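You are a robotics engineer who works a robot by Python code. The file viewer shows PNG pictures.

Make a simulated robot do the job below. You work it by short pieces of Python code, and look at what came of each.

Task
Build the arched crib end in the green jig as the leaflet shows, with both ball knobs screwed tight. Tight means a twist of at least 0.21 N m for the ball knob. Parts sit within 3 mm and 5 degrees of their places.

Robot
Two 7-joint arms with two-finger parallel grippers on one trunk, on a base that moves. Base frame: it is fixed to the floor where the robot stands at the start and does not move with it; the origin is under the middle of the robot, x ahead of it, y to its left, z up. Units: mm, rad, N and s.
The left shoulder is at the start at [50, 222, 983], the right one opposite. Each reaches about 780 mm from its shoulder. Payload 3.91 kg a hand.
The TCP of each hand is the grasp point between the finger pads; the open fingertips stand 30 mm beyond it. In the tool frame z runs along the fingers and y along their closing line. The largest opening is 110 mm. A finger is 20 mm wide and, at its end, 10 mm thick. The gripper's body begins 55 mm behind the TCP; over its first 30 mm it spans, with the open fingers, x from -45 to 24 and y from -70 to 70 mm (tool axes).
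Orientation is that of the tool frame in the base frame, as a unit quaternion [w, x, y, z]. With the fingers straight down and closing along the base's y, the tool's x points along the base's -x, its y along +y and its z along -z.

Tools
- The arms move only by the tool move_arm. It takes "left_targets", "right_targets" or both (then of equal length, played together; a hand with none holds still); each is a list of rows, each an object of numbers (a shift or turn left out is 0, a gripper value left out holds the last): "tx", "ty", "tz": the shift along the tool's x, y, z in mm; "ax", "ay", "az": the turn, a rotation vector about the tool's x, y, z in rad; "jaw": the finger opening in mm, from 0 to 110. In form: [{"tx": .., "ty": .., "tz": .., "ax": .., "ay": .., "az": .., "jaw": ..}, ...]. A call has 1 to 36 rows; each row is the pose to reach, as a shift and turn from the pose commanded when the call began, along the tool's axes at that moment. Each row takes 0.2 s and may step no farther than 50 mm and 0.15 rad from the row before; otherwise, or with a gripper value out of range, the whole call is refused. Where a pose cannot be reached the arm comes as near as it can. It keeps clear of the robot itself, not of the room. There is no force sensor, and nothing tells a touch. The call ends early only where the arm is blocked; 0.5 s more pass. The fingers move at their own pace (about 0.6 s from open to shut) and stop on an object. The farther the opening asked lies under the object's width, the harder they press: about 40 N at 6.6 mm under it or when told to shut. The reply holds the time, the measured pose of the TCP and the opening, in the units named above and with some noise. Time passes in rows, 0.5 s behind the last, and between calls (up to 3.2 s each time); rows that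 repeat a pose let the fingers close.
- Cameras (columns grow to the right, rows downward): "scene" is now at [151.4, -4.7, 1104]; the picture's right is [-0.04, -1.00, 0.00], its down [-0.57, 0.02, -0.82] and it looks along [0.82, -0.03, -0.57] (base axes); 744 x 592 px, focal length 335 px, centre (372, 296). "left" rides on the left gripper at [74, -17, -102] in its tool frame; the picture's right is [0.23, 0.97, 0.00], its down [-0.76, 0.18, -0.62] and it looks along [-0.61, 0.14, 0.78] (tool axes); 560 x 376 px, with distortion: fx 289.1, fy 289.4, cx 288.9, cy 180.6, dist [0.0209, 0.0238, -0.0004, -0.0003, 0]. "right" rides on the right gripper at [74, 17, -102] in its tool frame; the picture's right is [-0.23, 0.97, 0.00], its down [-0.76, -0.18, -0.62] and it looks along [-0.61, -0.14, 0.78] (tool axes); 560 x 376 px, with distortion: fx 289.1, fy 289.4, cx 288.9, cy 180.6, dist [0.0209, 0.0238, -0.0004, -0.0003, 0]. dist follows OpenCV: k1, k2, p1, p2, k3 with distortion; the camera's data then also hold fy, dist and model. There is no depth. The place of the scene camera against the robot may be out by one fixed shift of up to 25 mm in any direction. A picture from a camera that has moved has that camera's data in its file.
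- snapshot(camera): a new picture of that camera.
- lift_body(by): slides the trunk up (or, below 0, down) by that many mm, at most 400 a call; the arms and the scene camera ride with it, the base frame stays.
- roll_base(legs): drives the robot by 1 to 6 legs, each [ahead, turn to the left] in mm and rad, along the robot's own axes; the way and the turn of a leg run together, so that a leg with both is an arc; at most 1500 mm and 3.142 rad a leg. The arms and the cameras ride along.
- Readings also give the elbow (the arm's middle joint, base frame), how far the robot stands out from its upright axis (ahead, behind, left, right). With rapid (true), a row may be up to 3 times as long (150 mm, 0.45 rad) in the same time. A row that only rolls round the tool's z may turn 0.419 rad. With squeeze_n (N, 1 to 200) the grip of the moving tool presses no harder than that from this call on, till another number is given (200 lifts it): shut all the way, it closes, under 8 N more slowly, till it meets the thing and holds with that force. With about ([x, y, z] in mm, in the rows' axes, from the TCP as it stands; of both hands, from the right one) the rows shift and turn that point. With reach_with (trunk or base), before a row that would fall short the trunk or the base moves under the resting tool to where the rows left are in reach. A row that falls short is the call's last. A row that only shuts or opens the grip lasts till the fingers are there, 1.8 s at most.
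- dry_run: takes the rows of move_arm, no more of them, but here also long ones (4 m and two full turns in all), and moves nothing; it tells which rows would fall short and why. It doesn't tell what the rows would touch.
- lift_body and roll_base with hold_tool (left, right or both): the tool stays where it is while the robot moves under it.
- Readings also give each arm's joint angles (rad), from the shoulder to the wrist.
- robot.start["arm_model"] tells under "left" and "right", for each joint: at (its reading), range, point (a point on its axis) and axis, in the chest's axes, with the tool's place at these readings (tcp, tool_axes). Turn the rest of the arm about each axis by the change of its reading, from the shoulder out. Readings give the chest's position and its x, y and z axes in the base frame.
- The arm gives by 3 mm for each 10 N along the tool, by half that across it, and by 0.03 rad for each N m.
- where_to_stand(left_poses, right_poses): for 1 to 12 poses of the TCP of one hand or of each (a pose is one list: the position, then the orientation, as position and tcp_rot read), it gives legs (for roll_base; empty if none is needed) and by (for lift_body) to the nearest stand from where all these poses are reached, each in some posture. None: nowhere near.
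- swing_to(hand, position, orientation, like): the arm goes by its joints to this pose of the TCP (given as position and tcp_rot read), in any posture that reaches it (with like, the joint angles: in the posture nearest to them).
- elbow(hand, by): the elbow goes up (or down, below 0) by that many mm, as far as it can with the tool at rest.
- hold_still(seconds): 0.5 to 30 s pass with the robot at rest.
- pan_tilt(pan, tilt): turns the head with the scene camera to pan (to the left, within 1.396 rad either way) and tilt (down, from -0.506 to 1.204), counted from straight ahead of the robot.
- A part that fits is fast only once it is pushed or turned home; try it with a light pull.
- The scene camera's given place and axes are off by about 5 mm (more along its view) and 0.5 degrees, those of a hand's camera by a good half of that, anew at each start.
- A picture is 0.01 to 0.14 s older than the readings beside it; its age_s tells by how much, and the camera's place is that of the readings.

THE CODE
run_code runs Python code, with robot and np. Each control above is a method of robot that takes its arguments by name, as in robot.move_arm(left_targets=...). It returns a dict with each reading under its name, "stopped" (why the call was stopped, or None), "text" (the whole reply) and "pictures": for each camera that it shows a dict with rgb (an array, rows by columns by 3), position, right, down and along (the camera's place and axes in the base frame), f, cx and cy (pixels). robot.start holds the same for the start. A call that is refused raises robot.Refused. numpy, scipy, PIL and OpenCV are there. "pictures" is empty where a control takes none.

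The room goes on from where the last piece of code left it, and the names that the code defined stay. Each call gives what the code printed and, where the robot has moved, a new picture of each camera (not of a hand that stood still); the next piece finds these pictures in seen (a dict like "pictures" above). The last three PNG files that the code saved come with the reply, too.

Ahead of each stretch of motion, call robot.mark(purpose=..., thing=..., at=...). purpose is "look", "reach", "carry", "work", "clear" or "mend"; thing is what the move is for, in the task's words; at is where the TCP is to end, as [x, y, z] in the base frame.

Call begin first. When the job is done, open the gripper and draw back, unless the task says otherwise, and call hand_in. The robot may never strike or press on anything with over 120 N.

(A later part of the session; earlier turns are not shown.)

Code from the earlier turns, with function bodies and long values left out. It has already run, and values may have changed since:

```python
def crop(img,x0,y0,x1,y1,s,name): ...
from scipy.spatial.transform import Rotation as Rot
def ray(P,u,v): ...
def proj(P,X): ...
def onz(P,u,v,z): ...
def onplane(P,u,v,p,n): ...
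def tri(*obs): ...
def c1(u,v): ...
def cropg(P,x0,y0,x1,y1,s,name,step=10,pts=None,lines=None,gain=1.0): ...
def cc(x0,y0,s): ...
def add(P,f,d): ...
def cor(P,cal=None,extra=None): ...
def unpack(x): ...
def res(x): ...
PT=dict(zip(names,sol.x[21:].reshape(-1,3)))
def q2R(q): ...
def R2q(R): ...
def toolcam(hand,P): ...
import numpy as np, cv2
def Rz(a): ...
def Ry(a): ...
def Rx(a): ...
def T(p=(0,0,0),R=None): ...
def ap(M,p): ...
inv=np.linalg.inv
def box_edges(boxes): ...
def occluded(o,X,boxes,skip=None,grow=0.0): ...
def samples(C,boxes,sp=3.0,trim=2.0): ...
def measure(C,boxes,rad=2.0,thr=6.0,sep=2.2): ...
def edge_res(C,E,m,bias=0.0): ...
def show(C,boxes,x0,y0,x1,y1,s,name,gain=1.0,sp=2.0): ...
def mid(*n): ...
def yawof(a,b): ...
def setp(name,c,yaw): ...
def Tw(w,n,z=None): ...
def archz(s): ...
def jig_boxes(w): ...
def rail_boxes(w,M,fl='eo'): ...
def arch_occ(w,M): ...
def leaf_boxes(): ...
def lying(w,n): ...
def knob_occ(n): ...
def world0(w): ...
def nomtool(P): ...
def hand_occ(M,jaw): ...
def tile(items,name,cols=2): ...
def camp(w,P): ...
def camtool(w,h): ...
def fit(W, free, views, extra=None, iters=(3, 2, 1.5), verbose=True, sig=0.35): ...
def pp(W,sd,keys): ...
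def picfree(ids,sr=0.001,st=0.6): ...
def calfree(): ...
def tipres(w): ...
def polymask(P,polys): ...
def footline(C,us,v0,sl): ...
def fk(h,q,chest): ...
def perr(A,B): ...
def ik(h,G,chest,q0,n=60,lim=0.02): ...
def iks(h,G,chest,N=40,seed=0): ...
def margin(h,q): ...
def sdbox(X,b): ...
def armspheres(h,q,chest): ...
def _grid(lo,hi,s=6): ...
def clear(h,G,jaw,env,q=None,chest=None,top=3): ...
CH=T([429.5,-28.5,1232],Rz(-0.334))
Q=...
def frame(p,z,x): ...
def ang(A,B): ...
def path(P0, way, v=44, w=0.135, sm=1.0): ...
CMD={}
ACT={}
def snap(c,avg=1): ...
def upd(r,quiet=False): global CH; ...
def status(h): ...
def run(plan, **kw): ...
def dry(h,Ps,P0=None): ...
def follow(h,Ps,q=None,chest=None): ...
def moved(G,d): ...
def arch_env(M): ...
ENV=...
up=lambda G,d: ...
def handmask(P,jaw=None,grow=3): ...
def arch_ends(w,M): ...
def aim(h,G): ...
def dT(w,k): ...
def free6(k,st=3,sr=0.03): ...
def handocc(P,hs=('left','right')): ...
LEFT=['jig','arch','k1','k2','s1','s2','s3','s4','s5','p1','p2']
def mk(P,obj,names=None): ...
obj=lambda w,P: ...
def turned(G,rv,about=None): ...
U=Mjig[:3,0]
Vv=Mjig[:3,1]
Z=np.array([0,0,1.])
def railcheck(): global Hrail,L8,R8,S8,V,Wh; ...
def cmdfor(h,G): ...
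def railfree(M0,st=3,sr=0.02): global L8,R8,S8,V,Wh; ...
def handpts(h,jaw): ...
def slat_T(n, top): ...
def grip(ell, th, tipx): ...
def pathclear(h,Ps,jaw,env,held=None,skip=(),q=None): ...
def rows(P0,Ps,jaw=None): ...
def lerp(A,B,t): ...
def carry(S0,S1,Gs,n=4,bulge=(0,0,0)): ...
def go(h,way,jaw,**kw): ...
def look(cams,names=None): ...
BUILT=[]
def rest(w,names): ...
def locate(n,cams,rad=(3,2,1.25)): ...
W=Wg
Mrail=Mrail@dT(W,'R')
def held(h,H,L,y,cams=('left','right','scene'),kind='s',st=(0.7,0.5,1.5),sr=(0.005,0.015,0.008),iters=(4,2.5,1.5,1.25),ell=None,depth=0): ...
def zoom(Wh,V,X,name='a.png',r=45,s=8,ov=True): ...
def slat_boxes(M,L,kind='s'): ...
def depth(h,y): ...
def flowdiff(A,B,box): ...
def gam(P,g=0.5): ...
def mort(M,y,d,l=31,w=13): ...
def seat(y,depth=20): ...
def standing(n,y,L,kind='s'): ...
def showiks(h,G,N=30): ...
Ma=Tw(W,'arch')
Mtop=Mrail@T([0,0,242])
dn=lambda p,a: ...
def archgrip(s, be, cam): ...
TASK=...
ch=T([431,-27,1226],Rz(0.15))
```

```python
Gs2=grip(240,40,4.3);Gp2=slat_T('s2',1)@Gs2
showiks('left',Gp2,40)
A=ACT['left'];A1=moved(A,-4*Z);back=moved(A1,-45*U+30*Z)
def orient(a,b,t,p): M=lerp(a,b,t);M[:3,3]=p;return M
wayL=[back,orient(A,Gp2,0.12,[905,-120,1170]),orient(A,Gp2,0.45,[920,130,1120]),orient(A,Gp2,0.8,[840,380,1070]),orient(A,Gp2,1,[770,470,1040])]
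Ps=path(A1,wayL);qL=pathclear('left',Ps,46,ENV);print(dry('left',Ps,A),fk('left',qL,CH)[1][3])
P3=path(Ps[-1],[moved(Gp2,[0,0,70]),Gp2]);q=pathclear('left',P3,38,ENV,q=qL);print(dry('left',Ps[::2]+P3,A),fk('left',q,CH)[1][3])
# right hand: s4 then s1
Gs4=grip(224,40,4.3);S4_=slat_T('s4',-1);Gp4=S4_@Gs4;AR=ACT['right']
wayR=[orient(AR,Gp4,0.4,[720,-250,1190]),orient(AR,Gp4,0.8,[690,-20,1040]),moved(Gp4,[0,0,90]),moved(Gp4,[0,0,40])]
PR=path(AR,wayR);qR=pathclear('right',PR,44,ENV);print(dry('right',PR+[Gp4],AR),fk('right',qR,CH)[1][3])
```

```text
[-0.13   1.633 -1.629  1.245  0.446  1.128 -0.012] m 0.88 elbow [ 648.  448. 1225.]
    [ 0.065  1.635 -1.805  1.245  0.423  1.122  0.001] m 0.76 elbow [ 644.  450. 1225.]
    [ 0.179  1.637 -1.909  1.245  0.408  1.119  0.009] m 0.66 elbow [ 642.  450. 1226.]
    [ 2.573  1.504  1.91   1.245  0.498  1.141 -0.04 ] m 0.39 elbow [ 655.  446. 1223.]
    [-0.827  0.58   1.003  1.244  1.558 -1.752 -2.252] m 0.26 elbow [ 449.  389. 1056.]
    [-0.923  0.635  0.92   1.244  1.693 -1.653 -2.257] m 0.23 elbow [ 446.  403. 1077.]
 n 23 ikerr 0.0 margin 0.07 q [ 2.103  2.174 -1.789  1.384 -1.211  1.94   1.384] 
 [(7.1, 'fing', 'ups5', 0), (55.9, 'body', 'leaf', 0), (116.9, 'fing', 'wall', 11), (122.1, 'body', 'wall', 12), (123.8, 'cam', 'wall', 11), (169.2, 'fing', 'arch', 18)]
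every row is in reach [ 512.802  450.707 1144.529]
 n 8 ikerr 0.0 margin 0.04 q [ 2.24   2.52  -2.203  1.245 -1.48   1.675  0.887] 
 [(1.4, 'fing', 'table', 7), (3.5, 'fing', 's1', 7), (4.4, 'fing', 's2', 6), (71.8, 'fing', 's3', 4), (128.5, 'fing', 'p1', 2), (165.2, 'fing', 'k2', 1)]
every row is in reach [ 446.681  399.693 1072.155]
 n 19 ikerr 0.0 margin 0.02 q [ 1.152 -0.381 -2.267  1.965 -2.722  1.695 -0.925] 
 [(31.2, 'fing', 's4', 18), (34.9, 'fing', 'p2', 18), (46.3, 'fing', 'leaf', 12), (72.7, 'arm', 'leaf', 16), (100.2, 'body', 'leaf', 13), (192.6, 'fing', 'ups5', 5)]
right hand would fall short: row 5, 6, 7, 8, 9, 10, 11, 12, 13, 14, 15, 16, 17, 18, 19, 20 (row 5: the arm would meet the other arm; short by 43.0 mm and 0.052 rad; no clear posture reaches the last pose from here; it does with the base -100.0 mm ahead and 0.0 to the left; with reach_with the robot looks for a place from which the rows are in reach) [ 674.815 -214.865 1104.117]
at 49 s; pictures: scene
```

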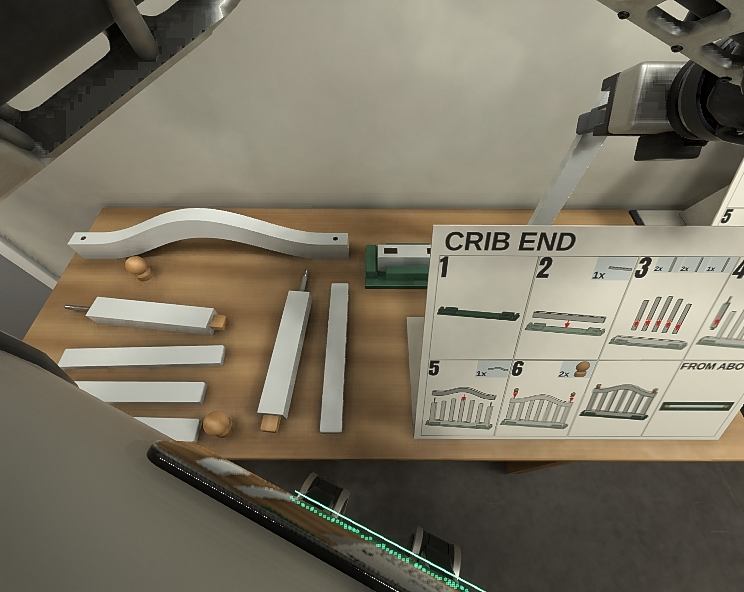

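```python
robot.mark(purpose="clear",thing="long slat",at=[770,470,1040])
C=moved(CMD['left'],-4.5*Z)
Ps=[C,C,C,C]+path(C,[moved(C,-45*U+30*Z)]+wayL[1:]);J=[0,36,46,46]+[46]*(len(Ps)-4)
run({'left':(Ps,J)})
def check_up(items,cams=('scene','right'),show_=True):
    # items: list of (name,y,L,kind); fits tilt and height of standing parts
    Ps=look(cams);F={}
    for n,y,L,k in items: F.update(free6(n+'u',(0.3,0.3,2),(0.02,0.02,0.01)))
    F.update(picfree([P['id'] for P in Ps],0.0012,0.8))
    def ob(w,P):
        B=[]
        for n,y,L,k in items: B+=slat_boxes(seat(y,20 if k=='s' else 0)@dT(w,n+'u'),L,k)
        return B
    sv=BUILT[:];BUILT.clear()
    try:
        V=[mk(P,ob) for P in Ps];Wh,sd=fit(W,F,V,iters=(5,3,2,1.25))
        for n,y,L,k in items:
            D=dT(Wh,n+'u');print(n,'foot',D[:3,3].round(1),'top',(ap(D,[0,0,L])-[0,0,L]).round(1),'yaw %.3f'%Wh[n+'urz'],'sd z %.1f rx %.4f ry %.4f'%(sd[n+'uz'],sd[n+'urx'],sd[n+'ury']))
        if show_: show(camp(Wh,Ps[0]),V[0][1](Wh),360,20,744,260,4,'a.png')
    finally: BUILT.extend(sv)
    return Wh,V
UP=[('s5',0,292,'s')]
Wh,V=check_up(UP)
```

```text
MSG ["left joints allow a turn about the tool's z of: [4.363, -1.92]"]
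left t 55.1 act [ 769.3  470.7 1039.6] read [769.9, 470.4, 1039.8] act-cmd [-0.7  0.7 -0.4] [-0.001 -0.003 -0.003] gap 45.7 q [ 1.791  2.133 -1.752  1.372 -1.018  1.775  1.288] elbow [507.0, 458.1, 1192.8] chest z 1226.5
Sn75 776 mad 0.16; Rn76 278 mad 0.14; 
s5 foot [-0.2 -0.2 -0.5] top [ 5.2  0.4 -0.5] yaw 0.004 sd z 0.7 rx 0.0016 ry 0.0022
at 55 s; pictures: scene, left, a.png
```

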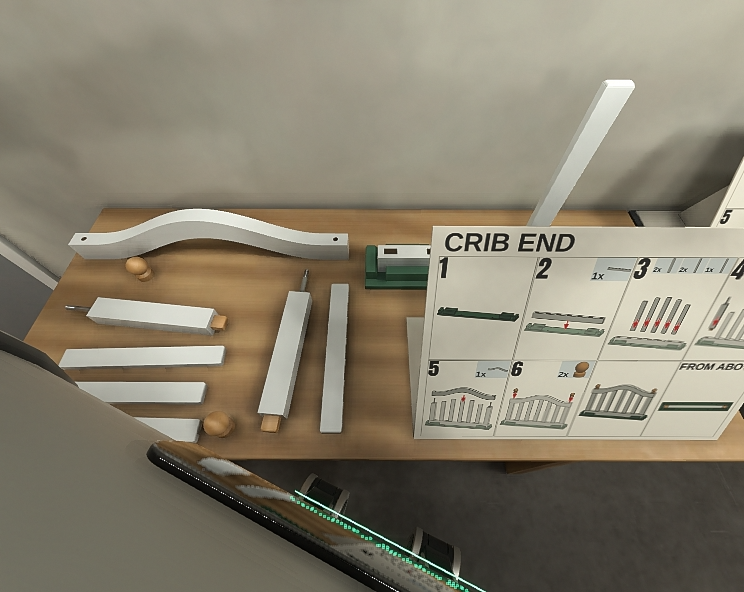

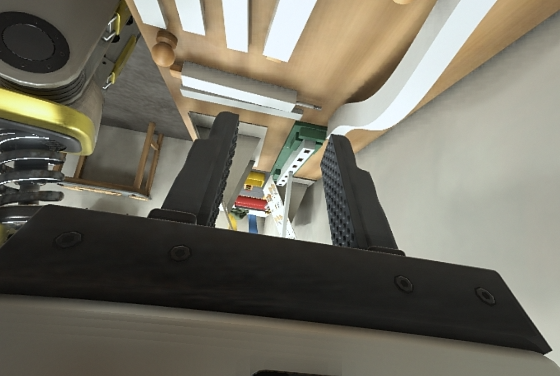

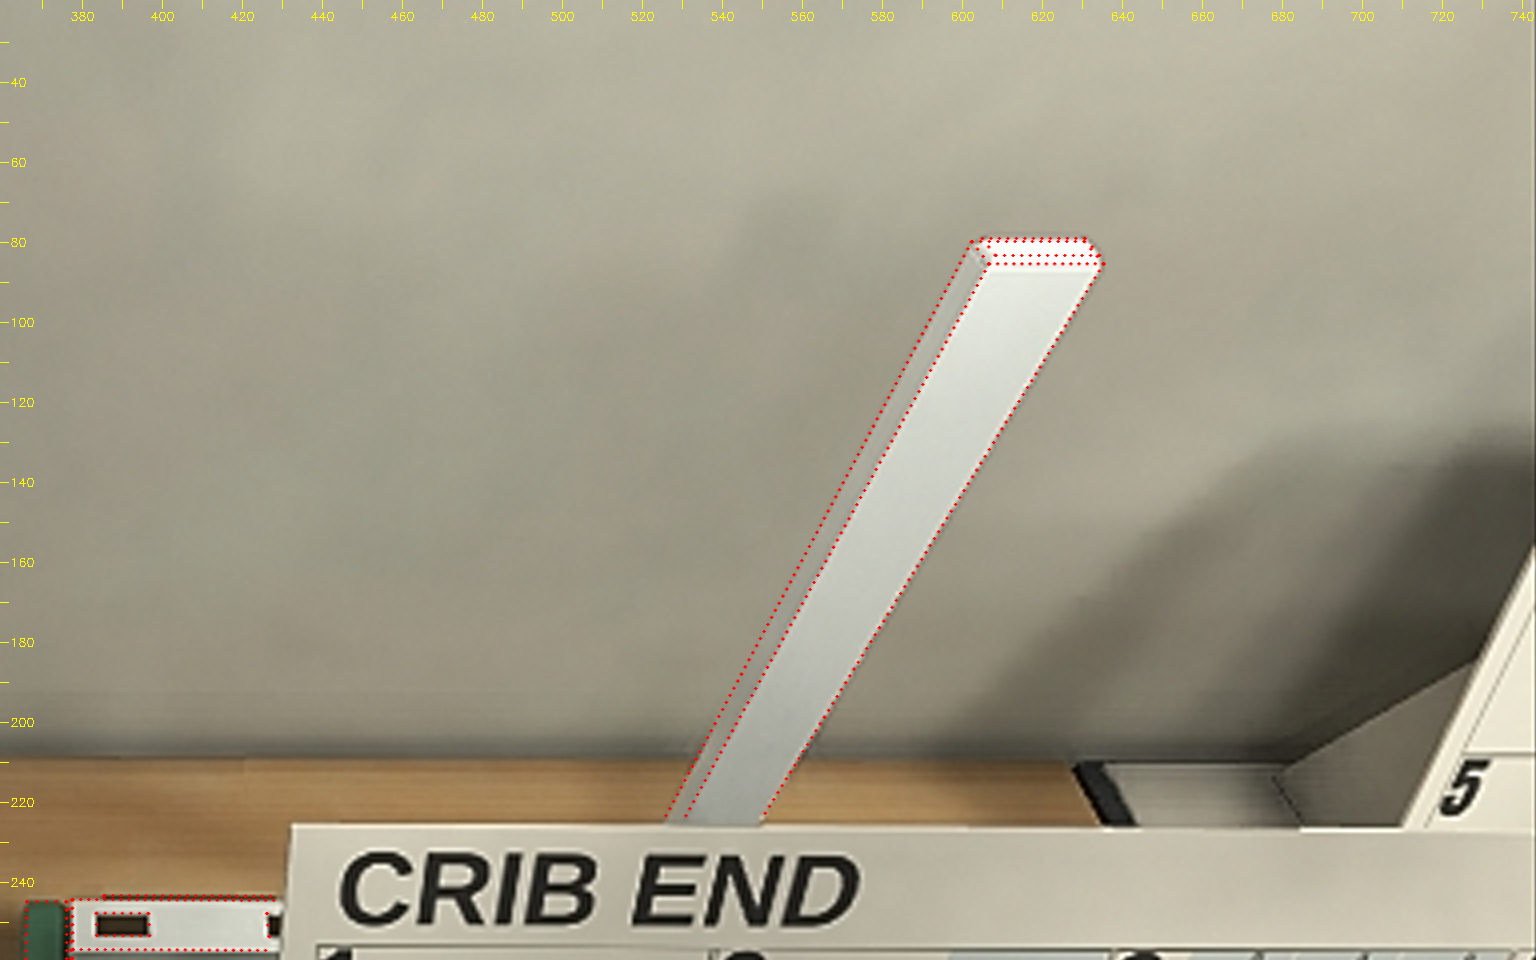

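```python
Wh,V=check_up(UP,('scene','right','left'),False)
tile([lambda:show(camp(Wh,V[2][0]),V[2][1](Wh),260,110,330,240,7,'_t.png',sp=4),lambda:cropg(camp(Wh,V[2][0]),260,110,330,240,7,'_t.png',lines=[(ap(seat(0),[a,15,0]),ap(seat(0),[a,15,292])) for a in(-6,6)])],'a.png')
show(camp(Wh,V[1][0]),V[1][1](Wh),440,0,560,100,8,'b.png')
```

```text
Sn77 774 mad 0.16; Rn78 279 mad 0.16; Ln79 312 mad 0.20; 
s5 foot [-0.2 -0.2 -0.7] top [ 5.2  0.5 -0.7] yaw 0.004 sd z 0.9 rx 0.0016 ry 0.0022
at 55 s; pictures: a.png, b.png
```

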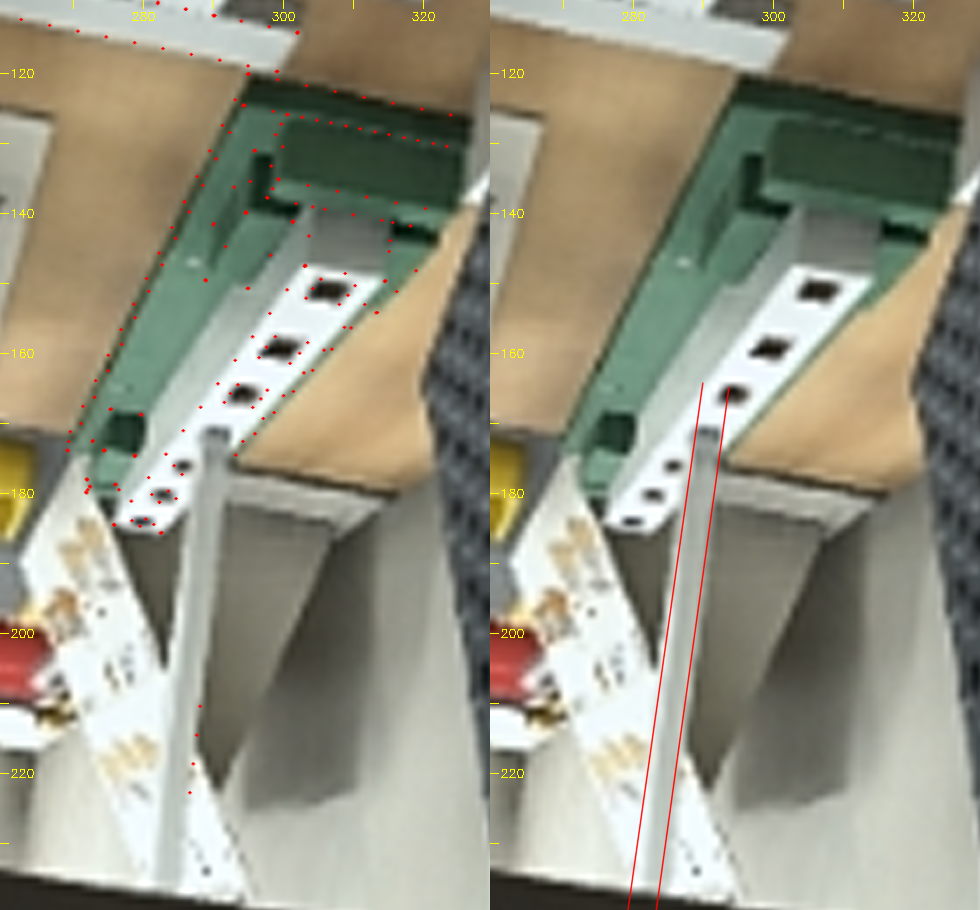

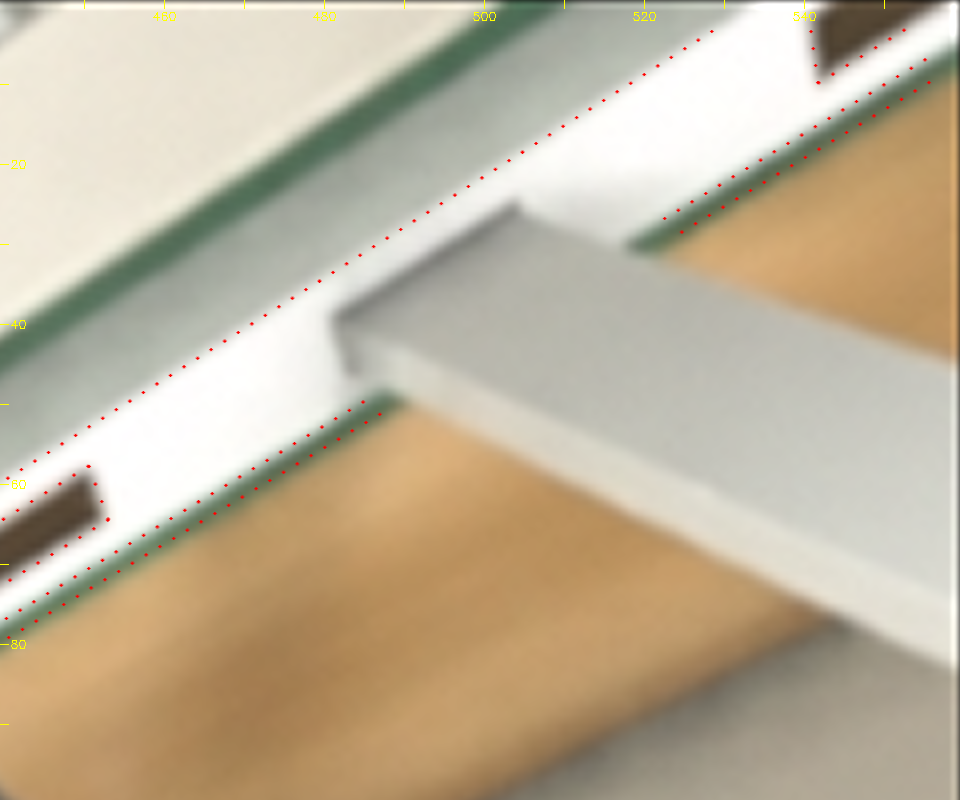

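```python
AR=ACT['right']
wayR=[orient(AR,Gp4,0.4,[720,-250,1190]),orient(AR,Gp4,0.8,[690,-20,1040]),moved(Gp4,[0,0,90]),moved(Gp4,[0,0,40])]
PR=path(AR,wayR);print(dry('right',PR+[Gp4],AR))
for q,e in follow('right',PR+[Gp4])[::3]: print(q,fk('right',q,CH)[1][3].round(),fk('right',q,CH)[1][5].round())
SP4=ap(inv(Gs4),_grid([-6,-15,0],[6,15,248],10))
cropg(V[2][0],0,0,200,260,4,'a.png',gain=1.5)
```

```text
right hand would fall short: row 15, 16, 17, 18, 19, 20 (row 15: the arm would meet the robot's body; short by 39.0 mm and 0.052 rad; no clear posture reaches the last pose from here; it does with the base -100.0 mm ahead and 0.0 to the left; with reach_with the robot looks for a place from which the rows are in reach)
[ 2.191  0.987 -1.816  1.45  -1.266  1.873 -2.677] [ 469. -527. 1327.] [ 741. -509. 1422.]
[ 2.21   0.998 -1.761  1.892 -1.213  1.687 -2.317] [ 464. -527. 1329.] [ 708. -390. 1401.]
[ 2.221  0.797 -1.71   2.191 -1.249  1.459 -1.912] [ 509. -500. 1359.] [ 671. -262. 1373.]
[ 2.179  0.41  -1.751  2.357 -1.528  1.248 -1.411] [ 592. -425. 1384.] [ 633. -151. 1301.]
[ 2.103 -0.131 -1.828  2.278 -1.862  1.24  -0.939] [ 665. -282. 1370.] [ 596.  -47. 1218.]
[ 1.433 -0.368 -2.035  2.148 -2.441  1.711 -0.896] [ 698. -224. 1180.] [ 537.    1. 1098.]
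[ 1.151 -0.381 -2.269  1.963 -2.723  1.694 -0.924] [ 675. -215. 1104.] [ 519.    9. 1010.]
at 55 s; pictures: scene, a.png
```

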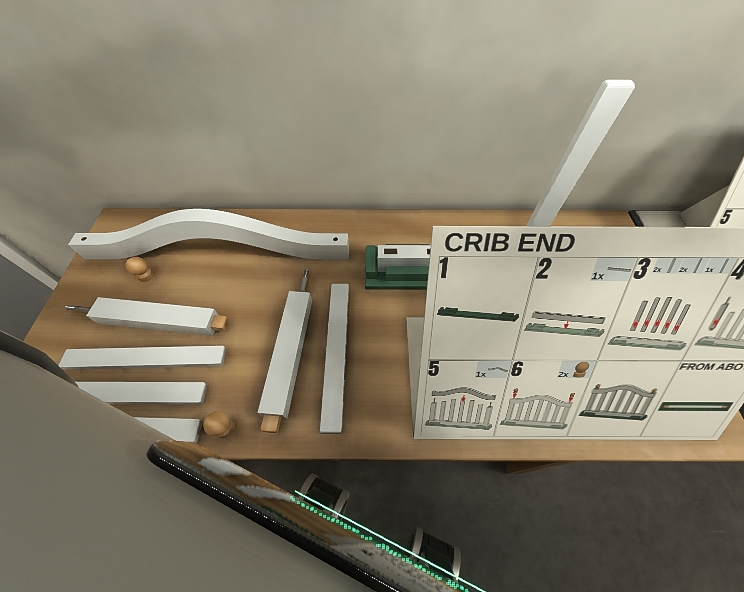

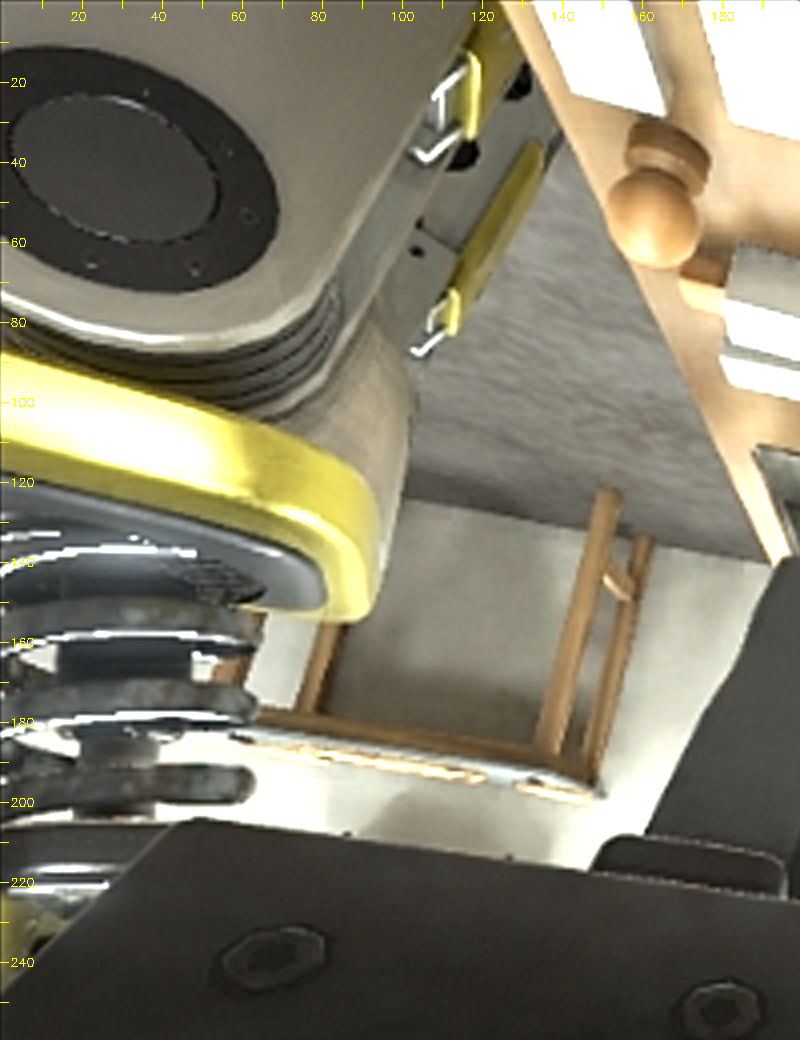

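```python
pose7=lambda G:G[:3,3].round(1).tolist()+R2q(G[:3,:3])
TS=[t for t in TASK if t[0] in('s1','s2','s3','s4','k-2','k+2','k+1')]
print(robot.where_to_stand(right_poses=[pose7(t[2]) for t in TS])['text'])
for back_,turn in((100,0.45),(120,0.45),(120,0.55),(90,0.35)):
    hd=-0.334+turn;m=-0.334+turn/2;ch=T([431-back_*np.cos(m),-27-back_*np.sin(m),1226],Rz(hd));print(back_,turn,ch[:3,3].round())
    for n,h,G in TS:
        S=iks(h,G,ch,24);sh=ap(ch,[50,-222.2,0]);wr=ap(G,[0,0,-190]);cl=[]
        for q in S:
            X,r=armspheres(h,q,ch);cl.append((sdbox(X,ENV['leaf'][0])-r).min())
        print('   ',n,round(np.linalg.norm(wr-sh)),'wrist in chest',ap(inv(ch),wr).round(),'margin %.2f'%max(margin(h,q) for q in S) if S else 'X','leaf min %d'%min(cl) if S else '')
```

```text
legs: [[0.0, -0.785], [-106.1, 0.0], [0.0, 1.047]]
by: -100.0
100 0.45 [ 332.  -16. 1226.]
    s1 476 wrist in chest [ 303.   89. -256.] margin 0.34 leaf min 64
    s2 510 wrist in chest [ 358.   93. -256.] margin 0.28 leaf min 65
    s3 531 wrist in chest [ 419.   61. -256.] margin 0.31 leaf min 32
    s4 369 wrist in chest [ 191.    3. -256.] margin 0.43 leaf min 62
    k-2 429 wrist in chest [ 396. -473.  -42.] margin 0.88 leaf min 37
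    k+2 365 wrist in chest [ 409. -173.  -42.] margin 0.58 leaf min 36
    k+1 358 wrist in chest [ 406. -248.  -24.] margin 0.55 leaf min 54
120 0.45 [ 312.  -14. 1226.]
    s1 484 wrist in chest [ 323.   85. -256.] margin 0.34 leaf min 76
    s2 519 wrist in chest [ 378.   89. -256.] margin 0.27 leaf min 74
    s3 543 wrist in chest [ 439.   57. -256.] margin 0.28 leaf min 44
    s4 374 wrist in chest [ 210.   -1. -256.] margin 0.45 leaf min 80
    k-2 448 wrist in chest [ 416. -477.  -42.] margin 0.96 leaf min 37
    k+2 384 wrist in chest [ 429. -177.  -42.] margin 0.65 leaf min 36
    k+1 377 wrist in chest [ 426. -252.  -24.] margin 0.63 leaf min 54
120 0.55 [ 311.  -20. 1226.]
    s1 472 wrist in chest [ 331.   58. -256.] margin 0.43 leaf min 63
    s2 506 wrist in chest [ 386.   56. -256.] margin 0.38 leaf min 59
    s3 528 wrist in chest [ 444.   19. -256.] margin 0.42 leaf min 28
    s4 366 wrist in chest [ 211.  -16. -256.] margin 0.40 leaf min 62
    k-2 431 wrist in chest [ 368. -510.  -42.] margin 0.89 leaf min 37
    k+2 363 wrist in chest [ 411. -213.  -42.] margin 0.57 leaf min 36
    k+1 357 wrist in chest [ 400. -288.  -24.] margin 0.54 leaf min 54
90 0.35 [ 342.  -13. 1226.]
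    s1 483 wrist in chest [ 282.  116. -256.] margin 0.26 leaf min 71
    s2 518 wrist in chest [ 337.  125. -256.] margin 0.18 leaf min 75
    s3 540 wrist in chest [ 400.  100. -256.] margin 0.19 leaf min 44
    s4 375 wrist in chest [ 179.   19. -256.] margin 0.46 leaf min 73
    k-2 438 wrist in chest [ 431. -434.  -42.] margin 0.92 leaf min 37
    k+2 377 wrist in chest [ 414. -134.  -42.] margin 0.62 leaf min 36
    k+1 369 wrist in chest [ 418. -209.  -24.] margin 0.60 leaf min 54
at 55 s; pictures: scene
```

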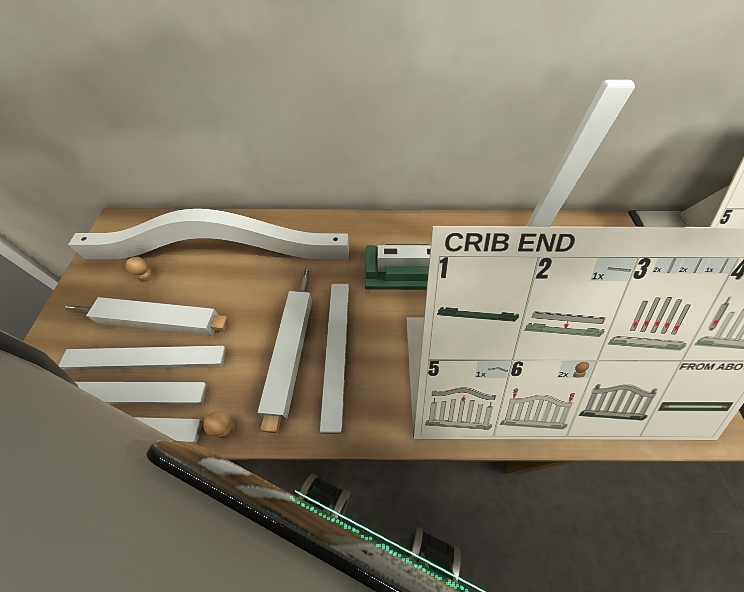

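```python
robot.mark(purpose="reach",thing="short slat",at=Gp4[:3,3].round().tolist())
r=upd(robot.roll_base(legs=[[-115,0.45]]))
r=upd(robot.pan_tilt(pan=-0.14,tilt=0.8))
for h in('left','right'): CMD[h]=ACT[h].copy();status(h)
print(r['robot x, y, heading'],r['head pan, tilt'])
SMASK=None
AR=ACT['right']
wayR=[orient(AR,Gp4,0.35,[760,-130,1180]),orient(AR,Gp4,0.8,[680,0,1030]),moved(Gp4,[0,0,90]),moved(Gp4,[0,0,40])]
PR=path(AR,wayR);qR=pathclear('right',PR,44,ENV);print(dry('right',PR+[Gp4],AR))
```

```text
left t 58.6 act [ 405.1  582.9 1039.7] read [406.4, 581.4, 1040.7] act-cmd [0. 0. 0.] [0. 0. 0.] gap 45.7 q [ 1.789  2.135 -1.751  1.375 -1.019  1.77   1.297] elbow [171.4, 453.9, 1191.6] chest z 1227.4
right t 58.6 act [ 812.2 -322.7 1235.2] read [814.9, -321.8, 1235.0] act-cmd [0. 0. 0.] [0. 0. 0.] gap 109.9 q [ 2.182  0.962 -1.82   1.384 -1.276  1.887 -2.716] elbow [568.0, -444.7, 1329.7] chest z 1227.4
[317.0, -17.3, 0.116] [-0.141, 0.801]
 n 16 ikerr 0.0 margin 0.14 q [ 1.497 -0.116 -2.359  2.007 -2.517  1.47  -0.601] 
 [(31.2, 'fing', 's4', 15), (34.9, 'fing', 'p2', 15), (44.3, 'fing', 'leaf', 8), (102.0, 'body', 'leaf', 9), (141.3, 'fing', 'ups5', 2)]
every row is in reach
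at 59 s; pictures: scene, right, left
```

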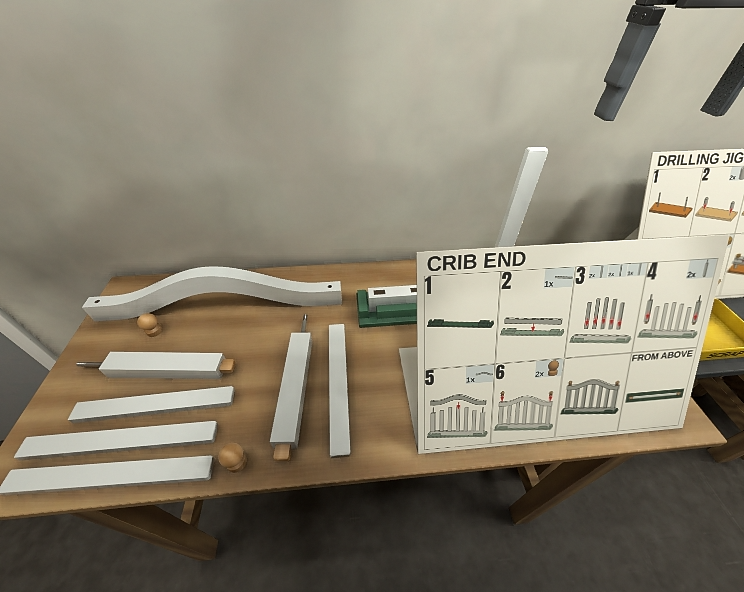

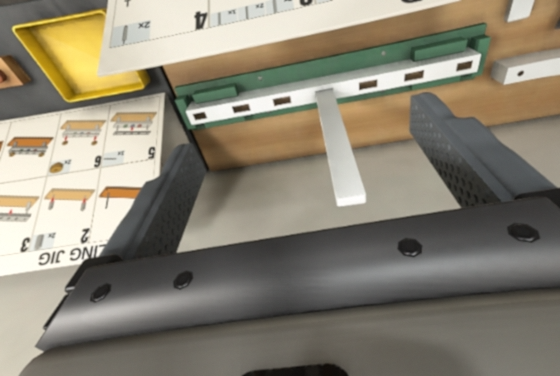

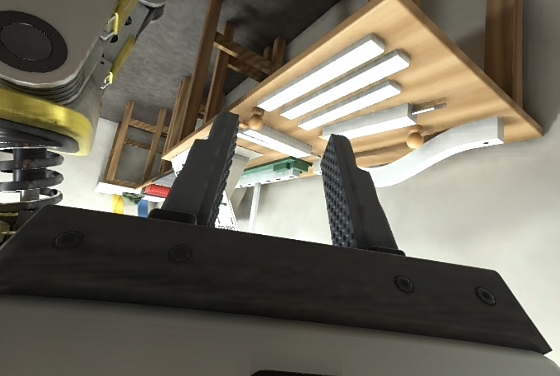

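```python
def slat_boxes(M,L,kind='s'):
    if kind=='s': return [(M,[-6,-15,3],[6,15,L-3],'eo'),(M,[-4.6,-13.6,L-1],[4.6,13.6,L],'et')]
    return [(M,[-14,-18,0],[14,18,200],'eo'),(M,[-6,-11,-20],[6,11,0],'o'),(M,[-3,-3,200],[3,3,257],'o')]
Wh,V=check_up(UP,('scene','right','left'),False)
for P,_ in V: print(P['id'],np.array([Wh[k] for k in picfree([P['id']])]))
KEEP=[v[0] for v in V]
robot.mark(purpose="reach",thing="short slat",at=Gp4[:3,3].round().tolist())
go('right',wayR,44)
Wn,V=locate('s4',['right','scene'],(4,2.5,1.25));print(clear('right',ACT['right'],44,ENV,Q['right'],CH))
show(camp(Wn,V[0][0]),V[0][1](Wn),60,0,520,280,3,'a.png')
```

```text
Sn84 879 mad 0.14; Rn85 525 mad 0.21; Ln86 438 mad 0.14; 
s5 foot [-0.  -0.1 -3.1] top [ 6.3 -0.6 -3.1] yaw 0.004 sd z 1.1 rx 0.0014 ry 0.0024
Sn84 [ 0.001  0.001 -0.    -0.093  0.159  0.196  0.053]
Rn85 [-0.001  0.    -0.001  1.385  0.604  0.876  0.182]
Ln86 [ 0.002  0.001  0.002  0.995 -0.489  0.731  0.141]
MSG ["right joints allow a turn about the tool's z of: [4.014, -2.618]"]
right t 62.1 act [641.5  18.3 862.4] read [641.1, 19.1, 863.9] act-cmd [ 0.8  0.2 -2.3] [ 0.004 -0.002  0.001] gap 43.9 q [ 1.463 -0.082 -2.337  2.    -2.553  1.491 -0.642] elbow [675.4, -158.8, 1182.4] chest z 1227.9
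Rn89 342 mad 0.22; Sn90 590 mad 0.12; 
moved by [-0.7946, 0.2583, 0.0007]
Rn89_0=0.0008(0.0005)  Rn89_1=0.0002(0.0006)  Rn89_2=0.0001(0.0004)  Rn89_3=-0.6(0.2)  Rn89_4=1.2(0.2)  Rn89_5=1.1(0.2)  b_Rn89=0.2(0.0)
[(28.9, 'fing', 's4'), (33.8, 'fing', 'p2'), (39.0, 'fing', 'table')]
at 62 s; pictures: scene, right, a.png
```

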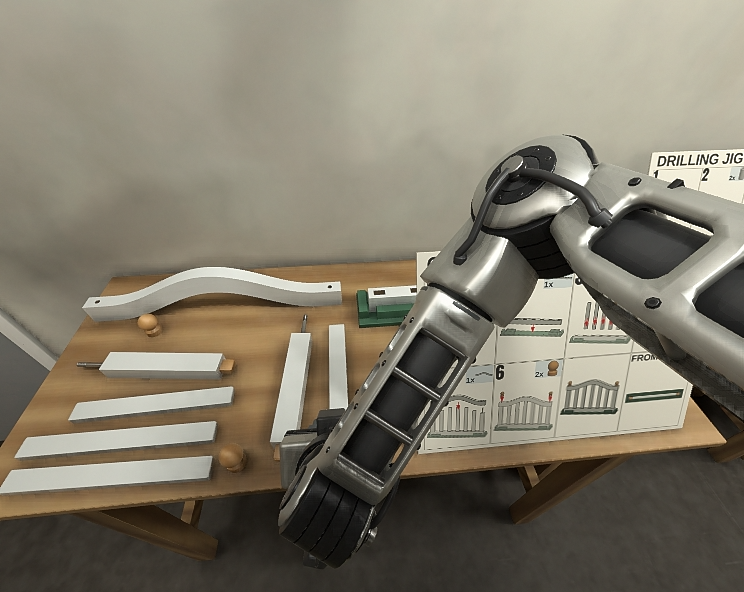

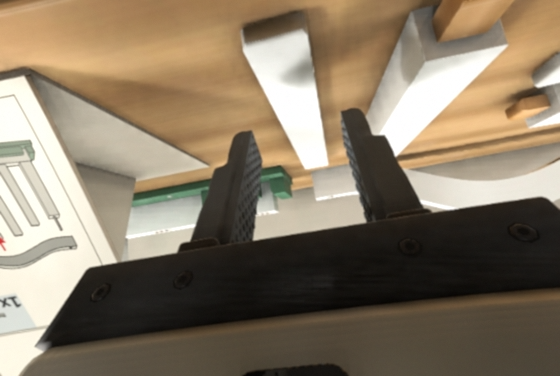

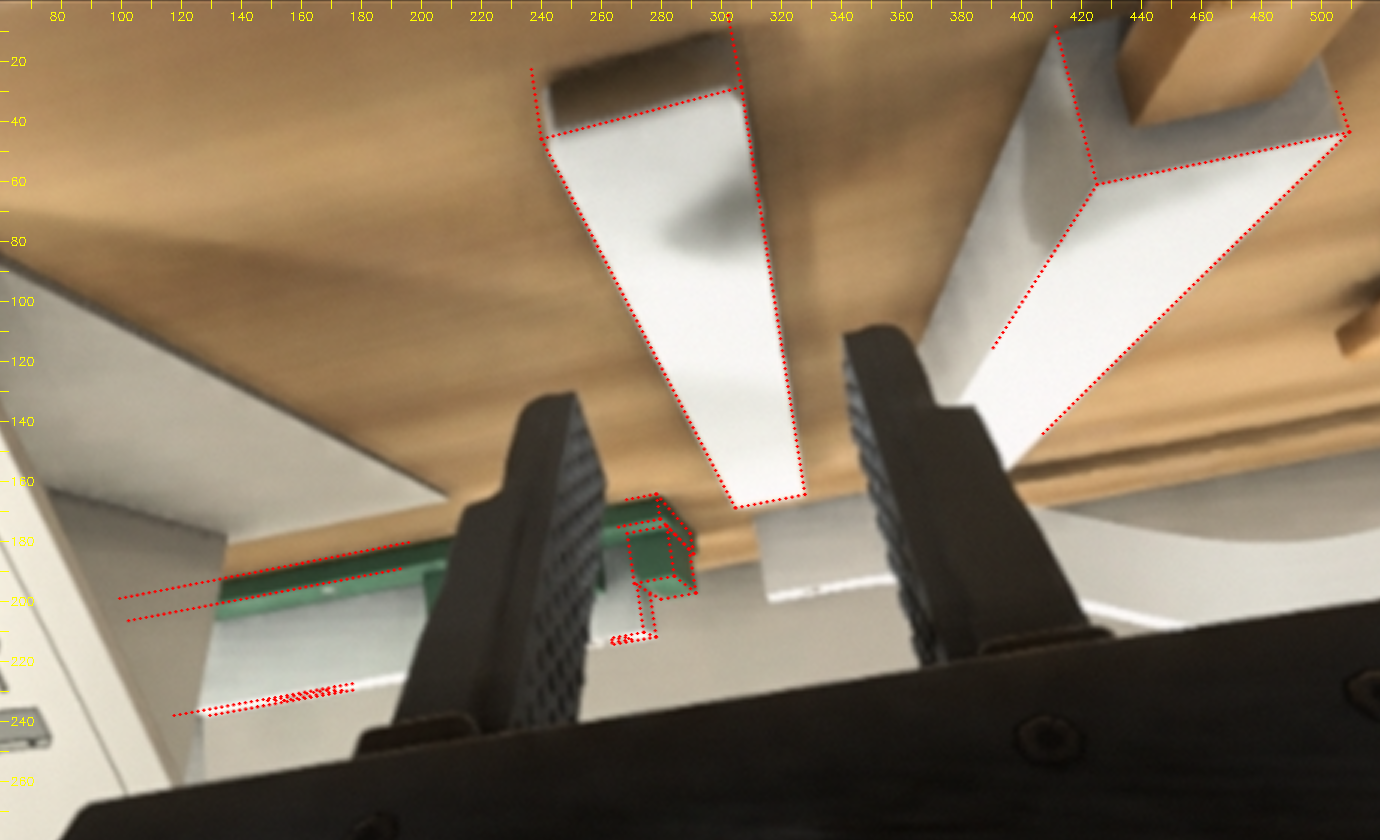

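```python
def CT(C): return T(C['position'],np.stack([C['right'],C['down'],C['along']],1))
def tooltrue(w,P): return CT(camp(w,P))@inv(CT(camtool(w,P['cam'])))
def aimt(h,G,At):
    C=CMD[h];return T(G[:3,3]+C[:3,3]-At[:3,3],G[:3,:3]@At[:3,:3].T@C[:3,:3])
KEEPV=[mk(P,lambda w,P:[]) for P in KEEP]+[V[0]]
def pick(h,n,Gs,top,Wn,P,jaw):
    for c in 'xya': W[n+c]=Wn[n+c]
    Sa=slat_T(n,top);Gp=Sa@Gs;At=tooltrue(Wn,P);off=At@inv(ACT[h])
    ok=run({h:(path(CMD[h],[aimt(h,Gp,At)],v=14,sm=0.7),jaw)})
    e=perr(Gp,off@ACT[h]);print('err',e)
    if ok and np.abs(e[:3]).max()<2.5:
        run({h:([CMD[h]],0)})
    else: print('NOT CLOSED')
    H=inv(off@ACT[h])@Sa
    g=ap(inv(H),[0,0,22]);H=H@T([0,g[1],0]);return Sa,H
Sa,H=pick('right','s4',Gs4,-1,Wn,V[0][0],44);Gh=inv(H)
LEFT.remove('s4');del ENV['s4']
SP=ap(H,_grid([-6,-15,0],[6,15,248],10))
def SF(p,z,x): return frame(p,z,x)
def tw(t,p,Sa,Sb): M=lerp(Sa,Sb,t);M[:3,3]=p;return M
Sb=seat(-150,-14)
print(Rot.from_matrix(Sb[:3,:3]@Sa[:3,:3].T).as_rotvec())
```

```text
MSG ["right joints allow a turn about the tool's z of: [4.014, -2.443]"]
right t 63.4 act [641.9  17.9 824.1] read [641.9, 17.1, 825.3] act-cmd [ 2.2  1.  -2.1] [-0.002 -0.002  0.001] gap 43.9 q [ 1.374 -0.106 -2.405  1.89  -2.611  1.447 -0.63 ] elbow [670.3, -153.3, 1157.4] chest z 1227.9
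err [ 1.389  0.859  0.254 -1.505 -0.008 -0.085]
MSG ["right joints allow a turn about the tool's z of: [4.014, -2.443]"]
right t 64.1 act [641.9  18.  824. ] read [641.9, 17.3, 825.2] act-cmd [ 2.1  1.1 -2.2] [-0.001 -0.002  0.001] gap 28.6 q [ 1.374 -0.106 -2.405  1.89  -2.611  1.447 -0.63 ] elbow [670.3, -153.3, 1157.4] chest z 1227.9
[-2.215 -0.162  2.221]
at 64 s; pictures: scene, right
```

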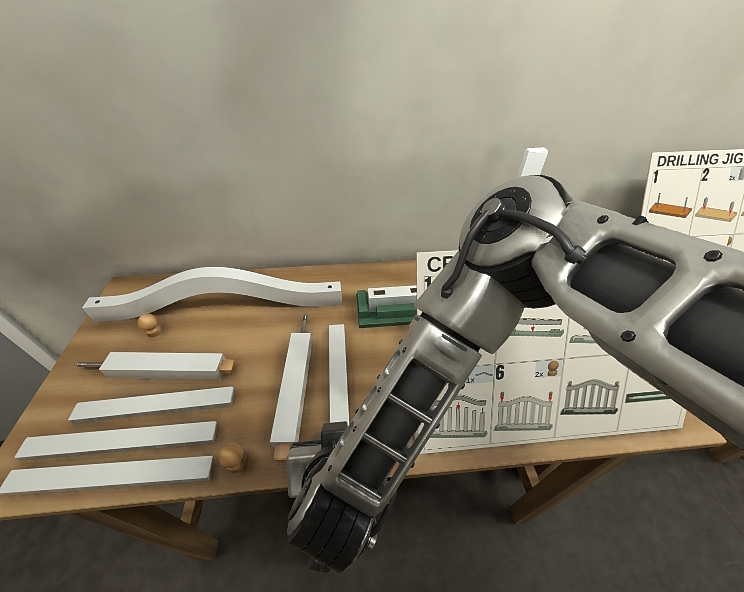

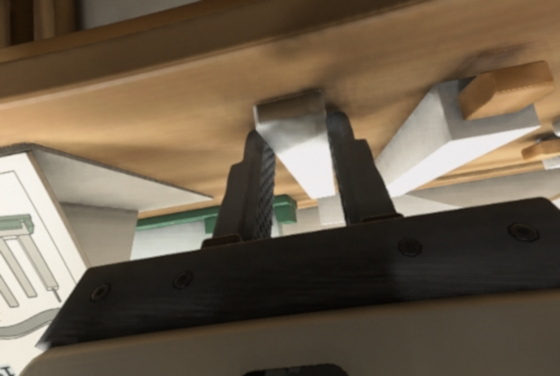

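```python
Ml=T(PT['lBL'],Rz(0.0665));ENV['leaf']=leaf_boxes()+[(Ml,[150,-424,-4],[192,1,130],'o'),(Ml,[130,-424,130],[175,1,255],'o')]
def rollto(A,B,t,p,sgn):
    z=A[:3,2]*(1-t)+B[:3,2]*t;z/=np.linalg.norm(z)
    def align(R,z):
        ax=np.cross(R[:,2],z);s=np.linalg.norm(ax);return Rot.from_rotvec(ax/max(s,1e-9)*np.arctan2(s,R[:,2]@z)).as_matrix()@R
    Ra=align(A[:3,:3],B[:3,2]);a=np.arctan2(B[:3,0]@Ra[:,1],B[:3,0]@Ra[:,0])
    if sgn and a*sgn<0: a+=2*np.pi*sgn
    return T(p,align(A[:3,:3],z)@Rz(a*t))
A=ACT['right'];Ge=seat(-150,-12)@Gh;print(Ge[:3,3])
way=[moved(A,[0,0,70]),rollto(A,Ge,.25,[700,40,985],1),rollto(A,Ge,.5,[770,40,1060],1),rollto(A,Ge,.75,[830,-20,1120],1),rollto(A,Ge,1,[858,-150,1140],1),moved(Ge,-52*U+40*Z+50*Vv),(moved(Ge,18*Z),28),(Ge,14)]
P2=path(A,way);pathclear('right',P2[1:],30,ENV,SP,skip=('table',));print(dry('right',P2,A))
for q,e in follow('right',P2)[::4]: print(q,fk('right',q,CH)[1][3].round())
```

```text
[ 924.891 -429.178 1094.405]
 n 36 ikerr 0.0 margin 0.24 q [ 1.098  1.361 -1.046  1.583 -1.916  0.788  0.33 ] 
 [(12.1, 'held', 'rail', 35), (32.5, 'held', 'jig', 0), (35.8, 'held', 'p2', 0), (37.0, 'held', 'ups5', 27), (39.2, 'fing', 'ups5', 27), (40.4, 'held', 'leaf', 21)]
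every row is in reach
[ 1.395 -0.103 -2.384  1.921 -2.59   1.464 -0.632] [ 673. -155. 1162.]
[ 1.552  0.028 -2.141  2.089 -2.461  1.561 -0.502] [ 687. -189. 1211.]
[ 1.557  0.138 -1.916  2.062 -2.418  1.623 -0.226] [ 690. -220. 1217.]
[ 1.538  0.233 -1.721  1.999 -2.415  1.645  0.058] [ 690. -247. 1215.]
[ 1.502  0.352 -1.542  1.974 -2.431  1.653  0.359] [ 686. -283. 1209.]
[ 1.448  0.501 -1.364  1.979 -2.445  1.639  0.67 ] [ 674. -326. 1199.]
[ 1.329  0.765 -1.179  2.073 -2.441  1.555  0.994] [ 636. -398. 1181.]
[ 1.203  1.201 -1.03   2.086 -2.266  1.242  0.92 ] [ 542. -488. 1193.]
[ 1.128  1.445 -1.02   1.789 -1.961  0.884  0.477] [ 479. -517. 1214.]
[ 1.096  1.361 -1.045  1.583 -1.916  0.789  0.33 ] [ 500. -509. 1201.]
at 64 s; pictures: scene
```

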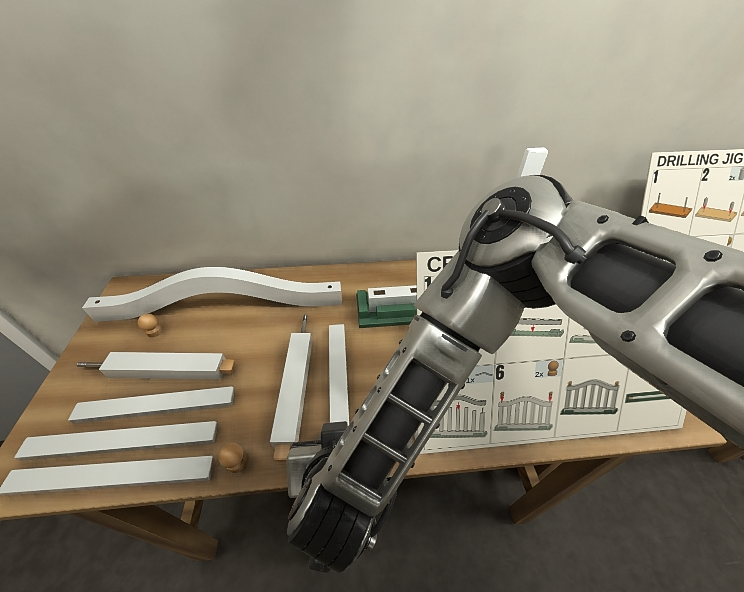

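```python
robot.mark(purpose="carry",thing="short slat",at=(seat(-150)@Gh)[:3,3].round().tolist())
go('right',way,0)
M,Wh,V=held('right',H,248,-150,cams=('right','scene'),st=(0.8,0.6,1.2),ell=224)
zoom(Wh,V[:1],M[:3,3]);show(camp(Wh,V[0][0]),V[0][1](Wh),130,60,560,260,3.5,'c.png')
```

```text
MSG ["right joints allow a turn about the tool's z of: [2.967, -4.189]"]
MSG ["right joints allow a turn about the tool's z of: [2.618, -3.316]"]
right t 72.4 act [ 927.3 -426.8 1097.8] read [926.4, -429.0, 1095.1] act-cmd [4.5 3.5 1.3] [-0.002 -0.01   0.   ] gap 28.6 q [ 1.145  1.354 -1.089  1.574 -1.915  0.784  0.33 ] elbow [495.8, -508.5, 1198.9] chest z 1225.8
Rn99 279 mad 0.22; Sn100 760 mad 0.14; 
hx=-0.9(0.3)  hy=-1.3(0.3)  hz=-0.1(0.7)  hrx=-0.0063(0.0021)  hry=0.0045(0.0017)  hrz=0.0009(0.0067)
lower end in mortise frame [ 3.37 -0.81 15.57] tilt [-0.008 -0.007 -0.   ]
at 72 s; pictures: scene, right, a.png, c.png
```

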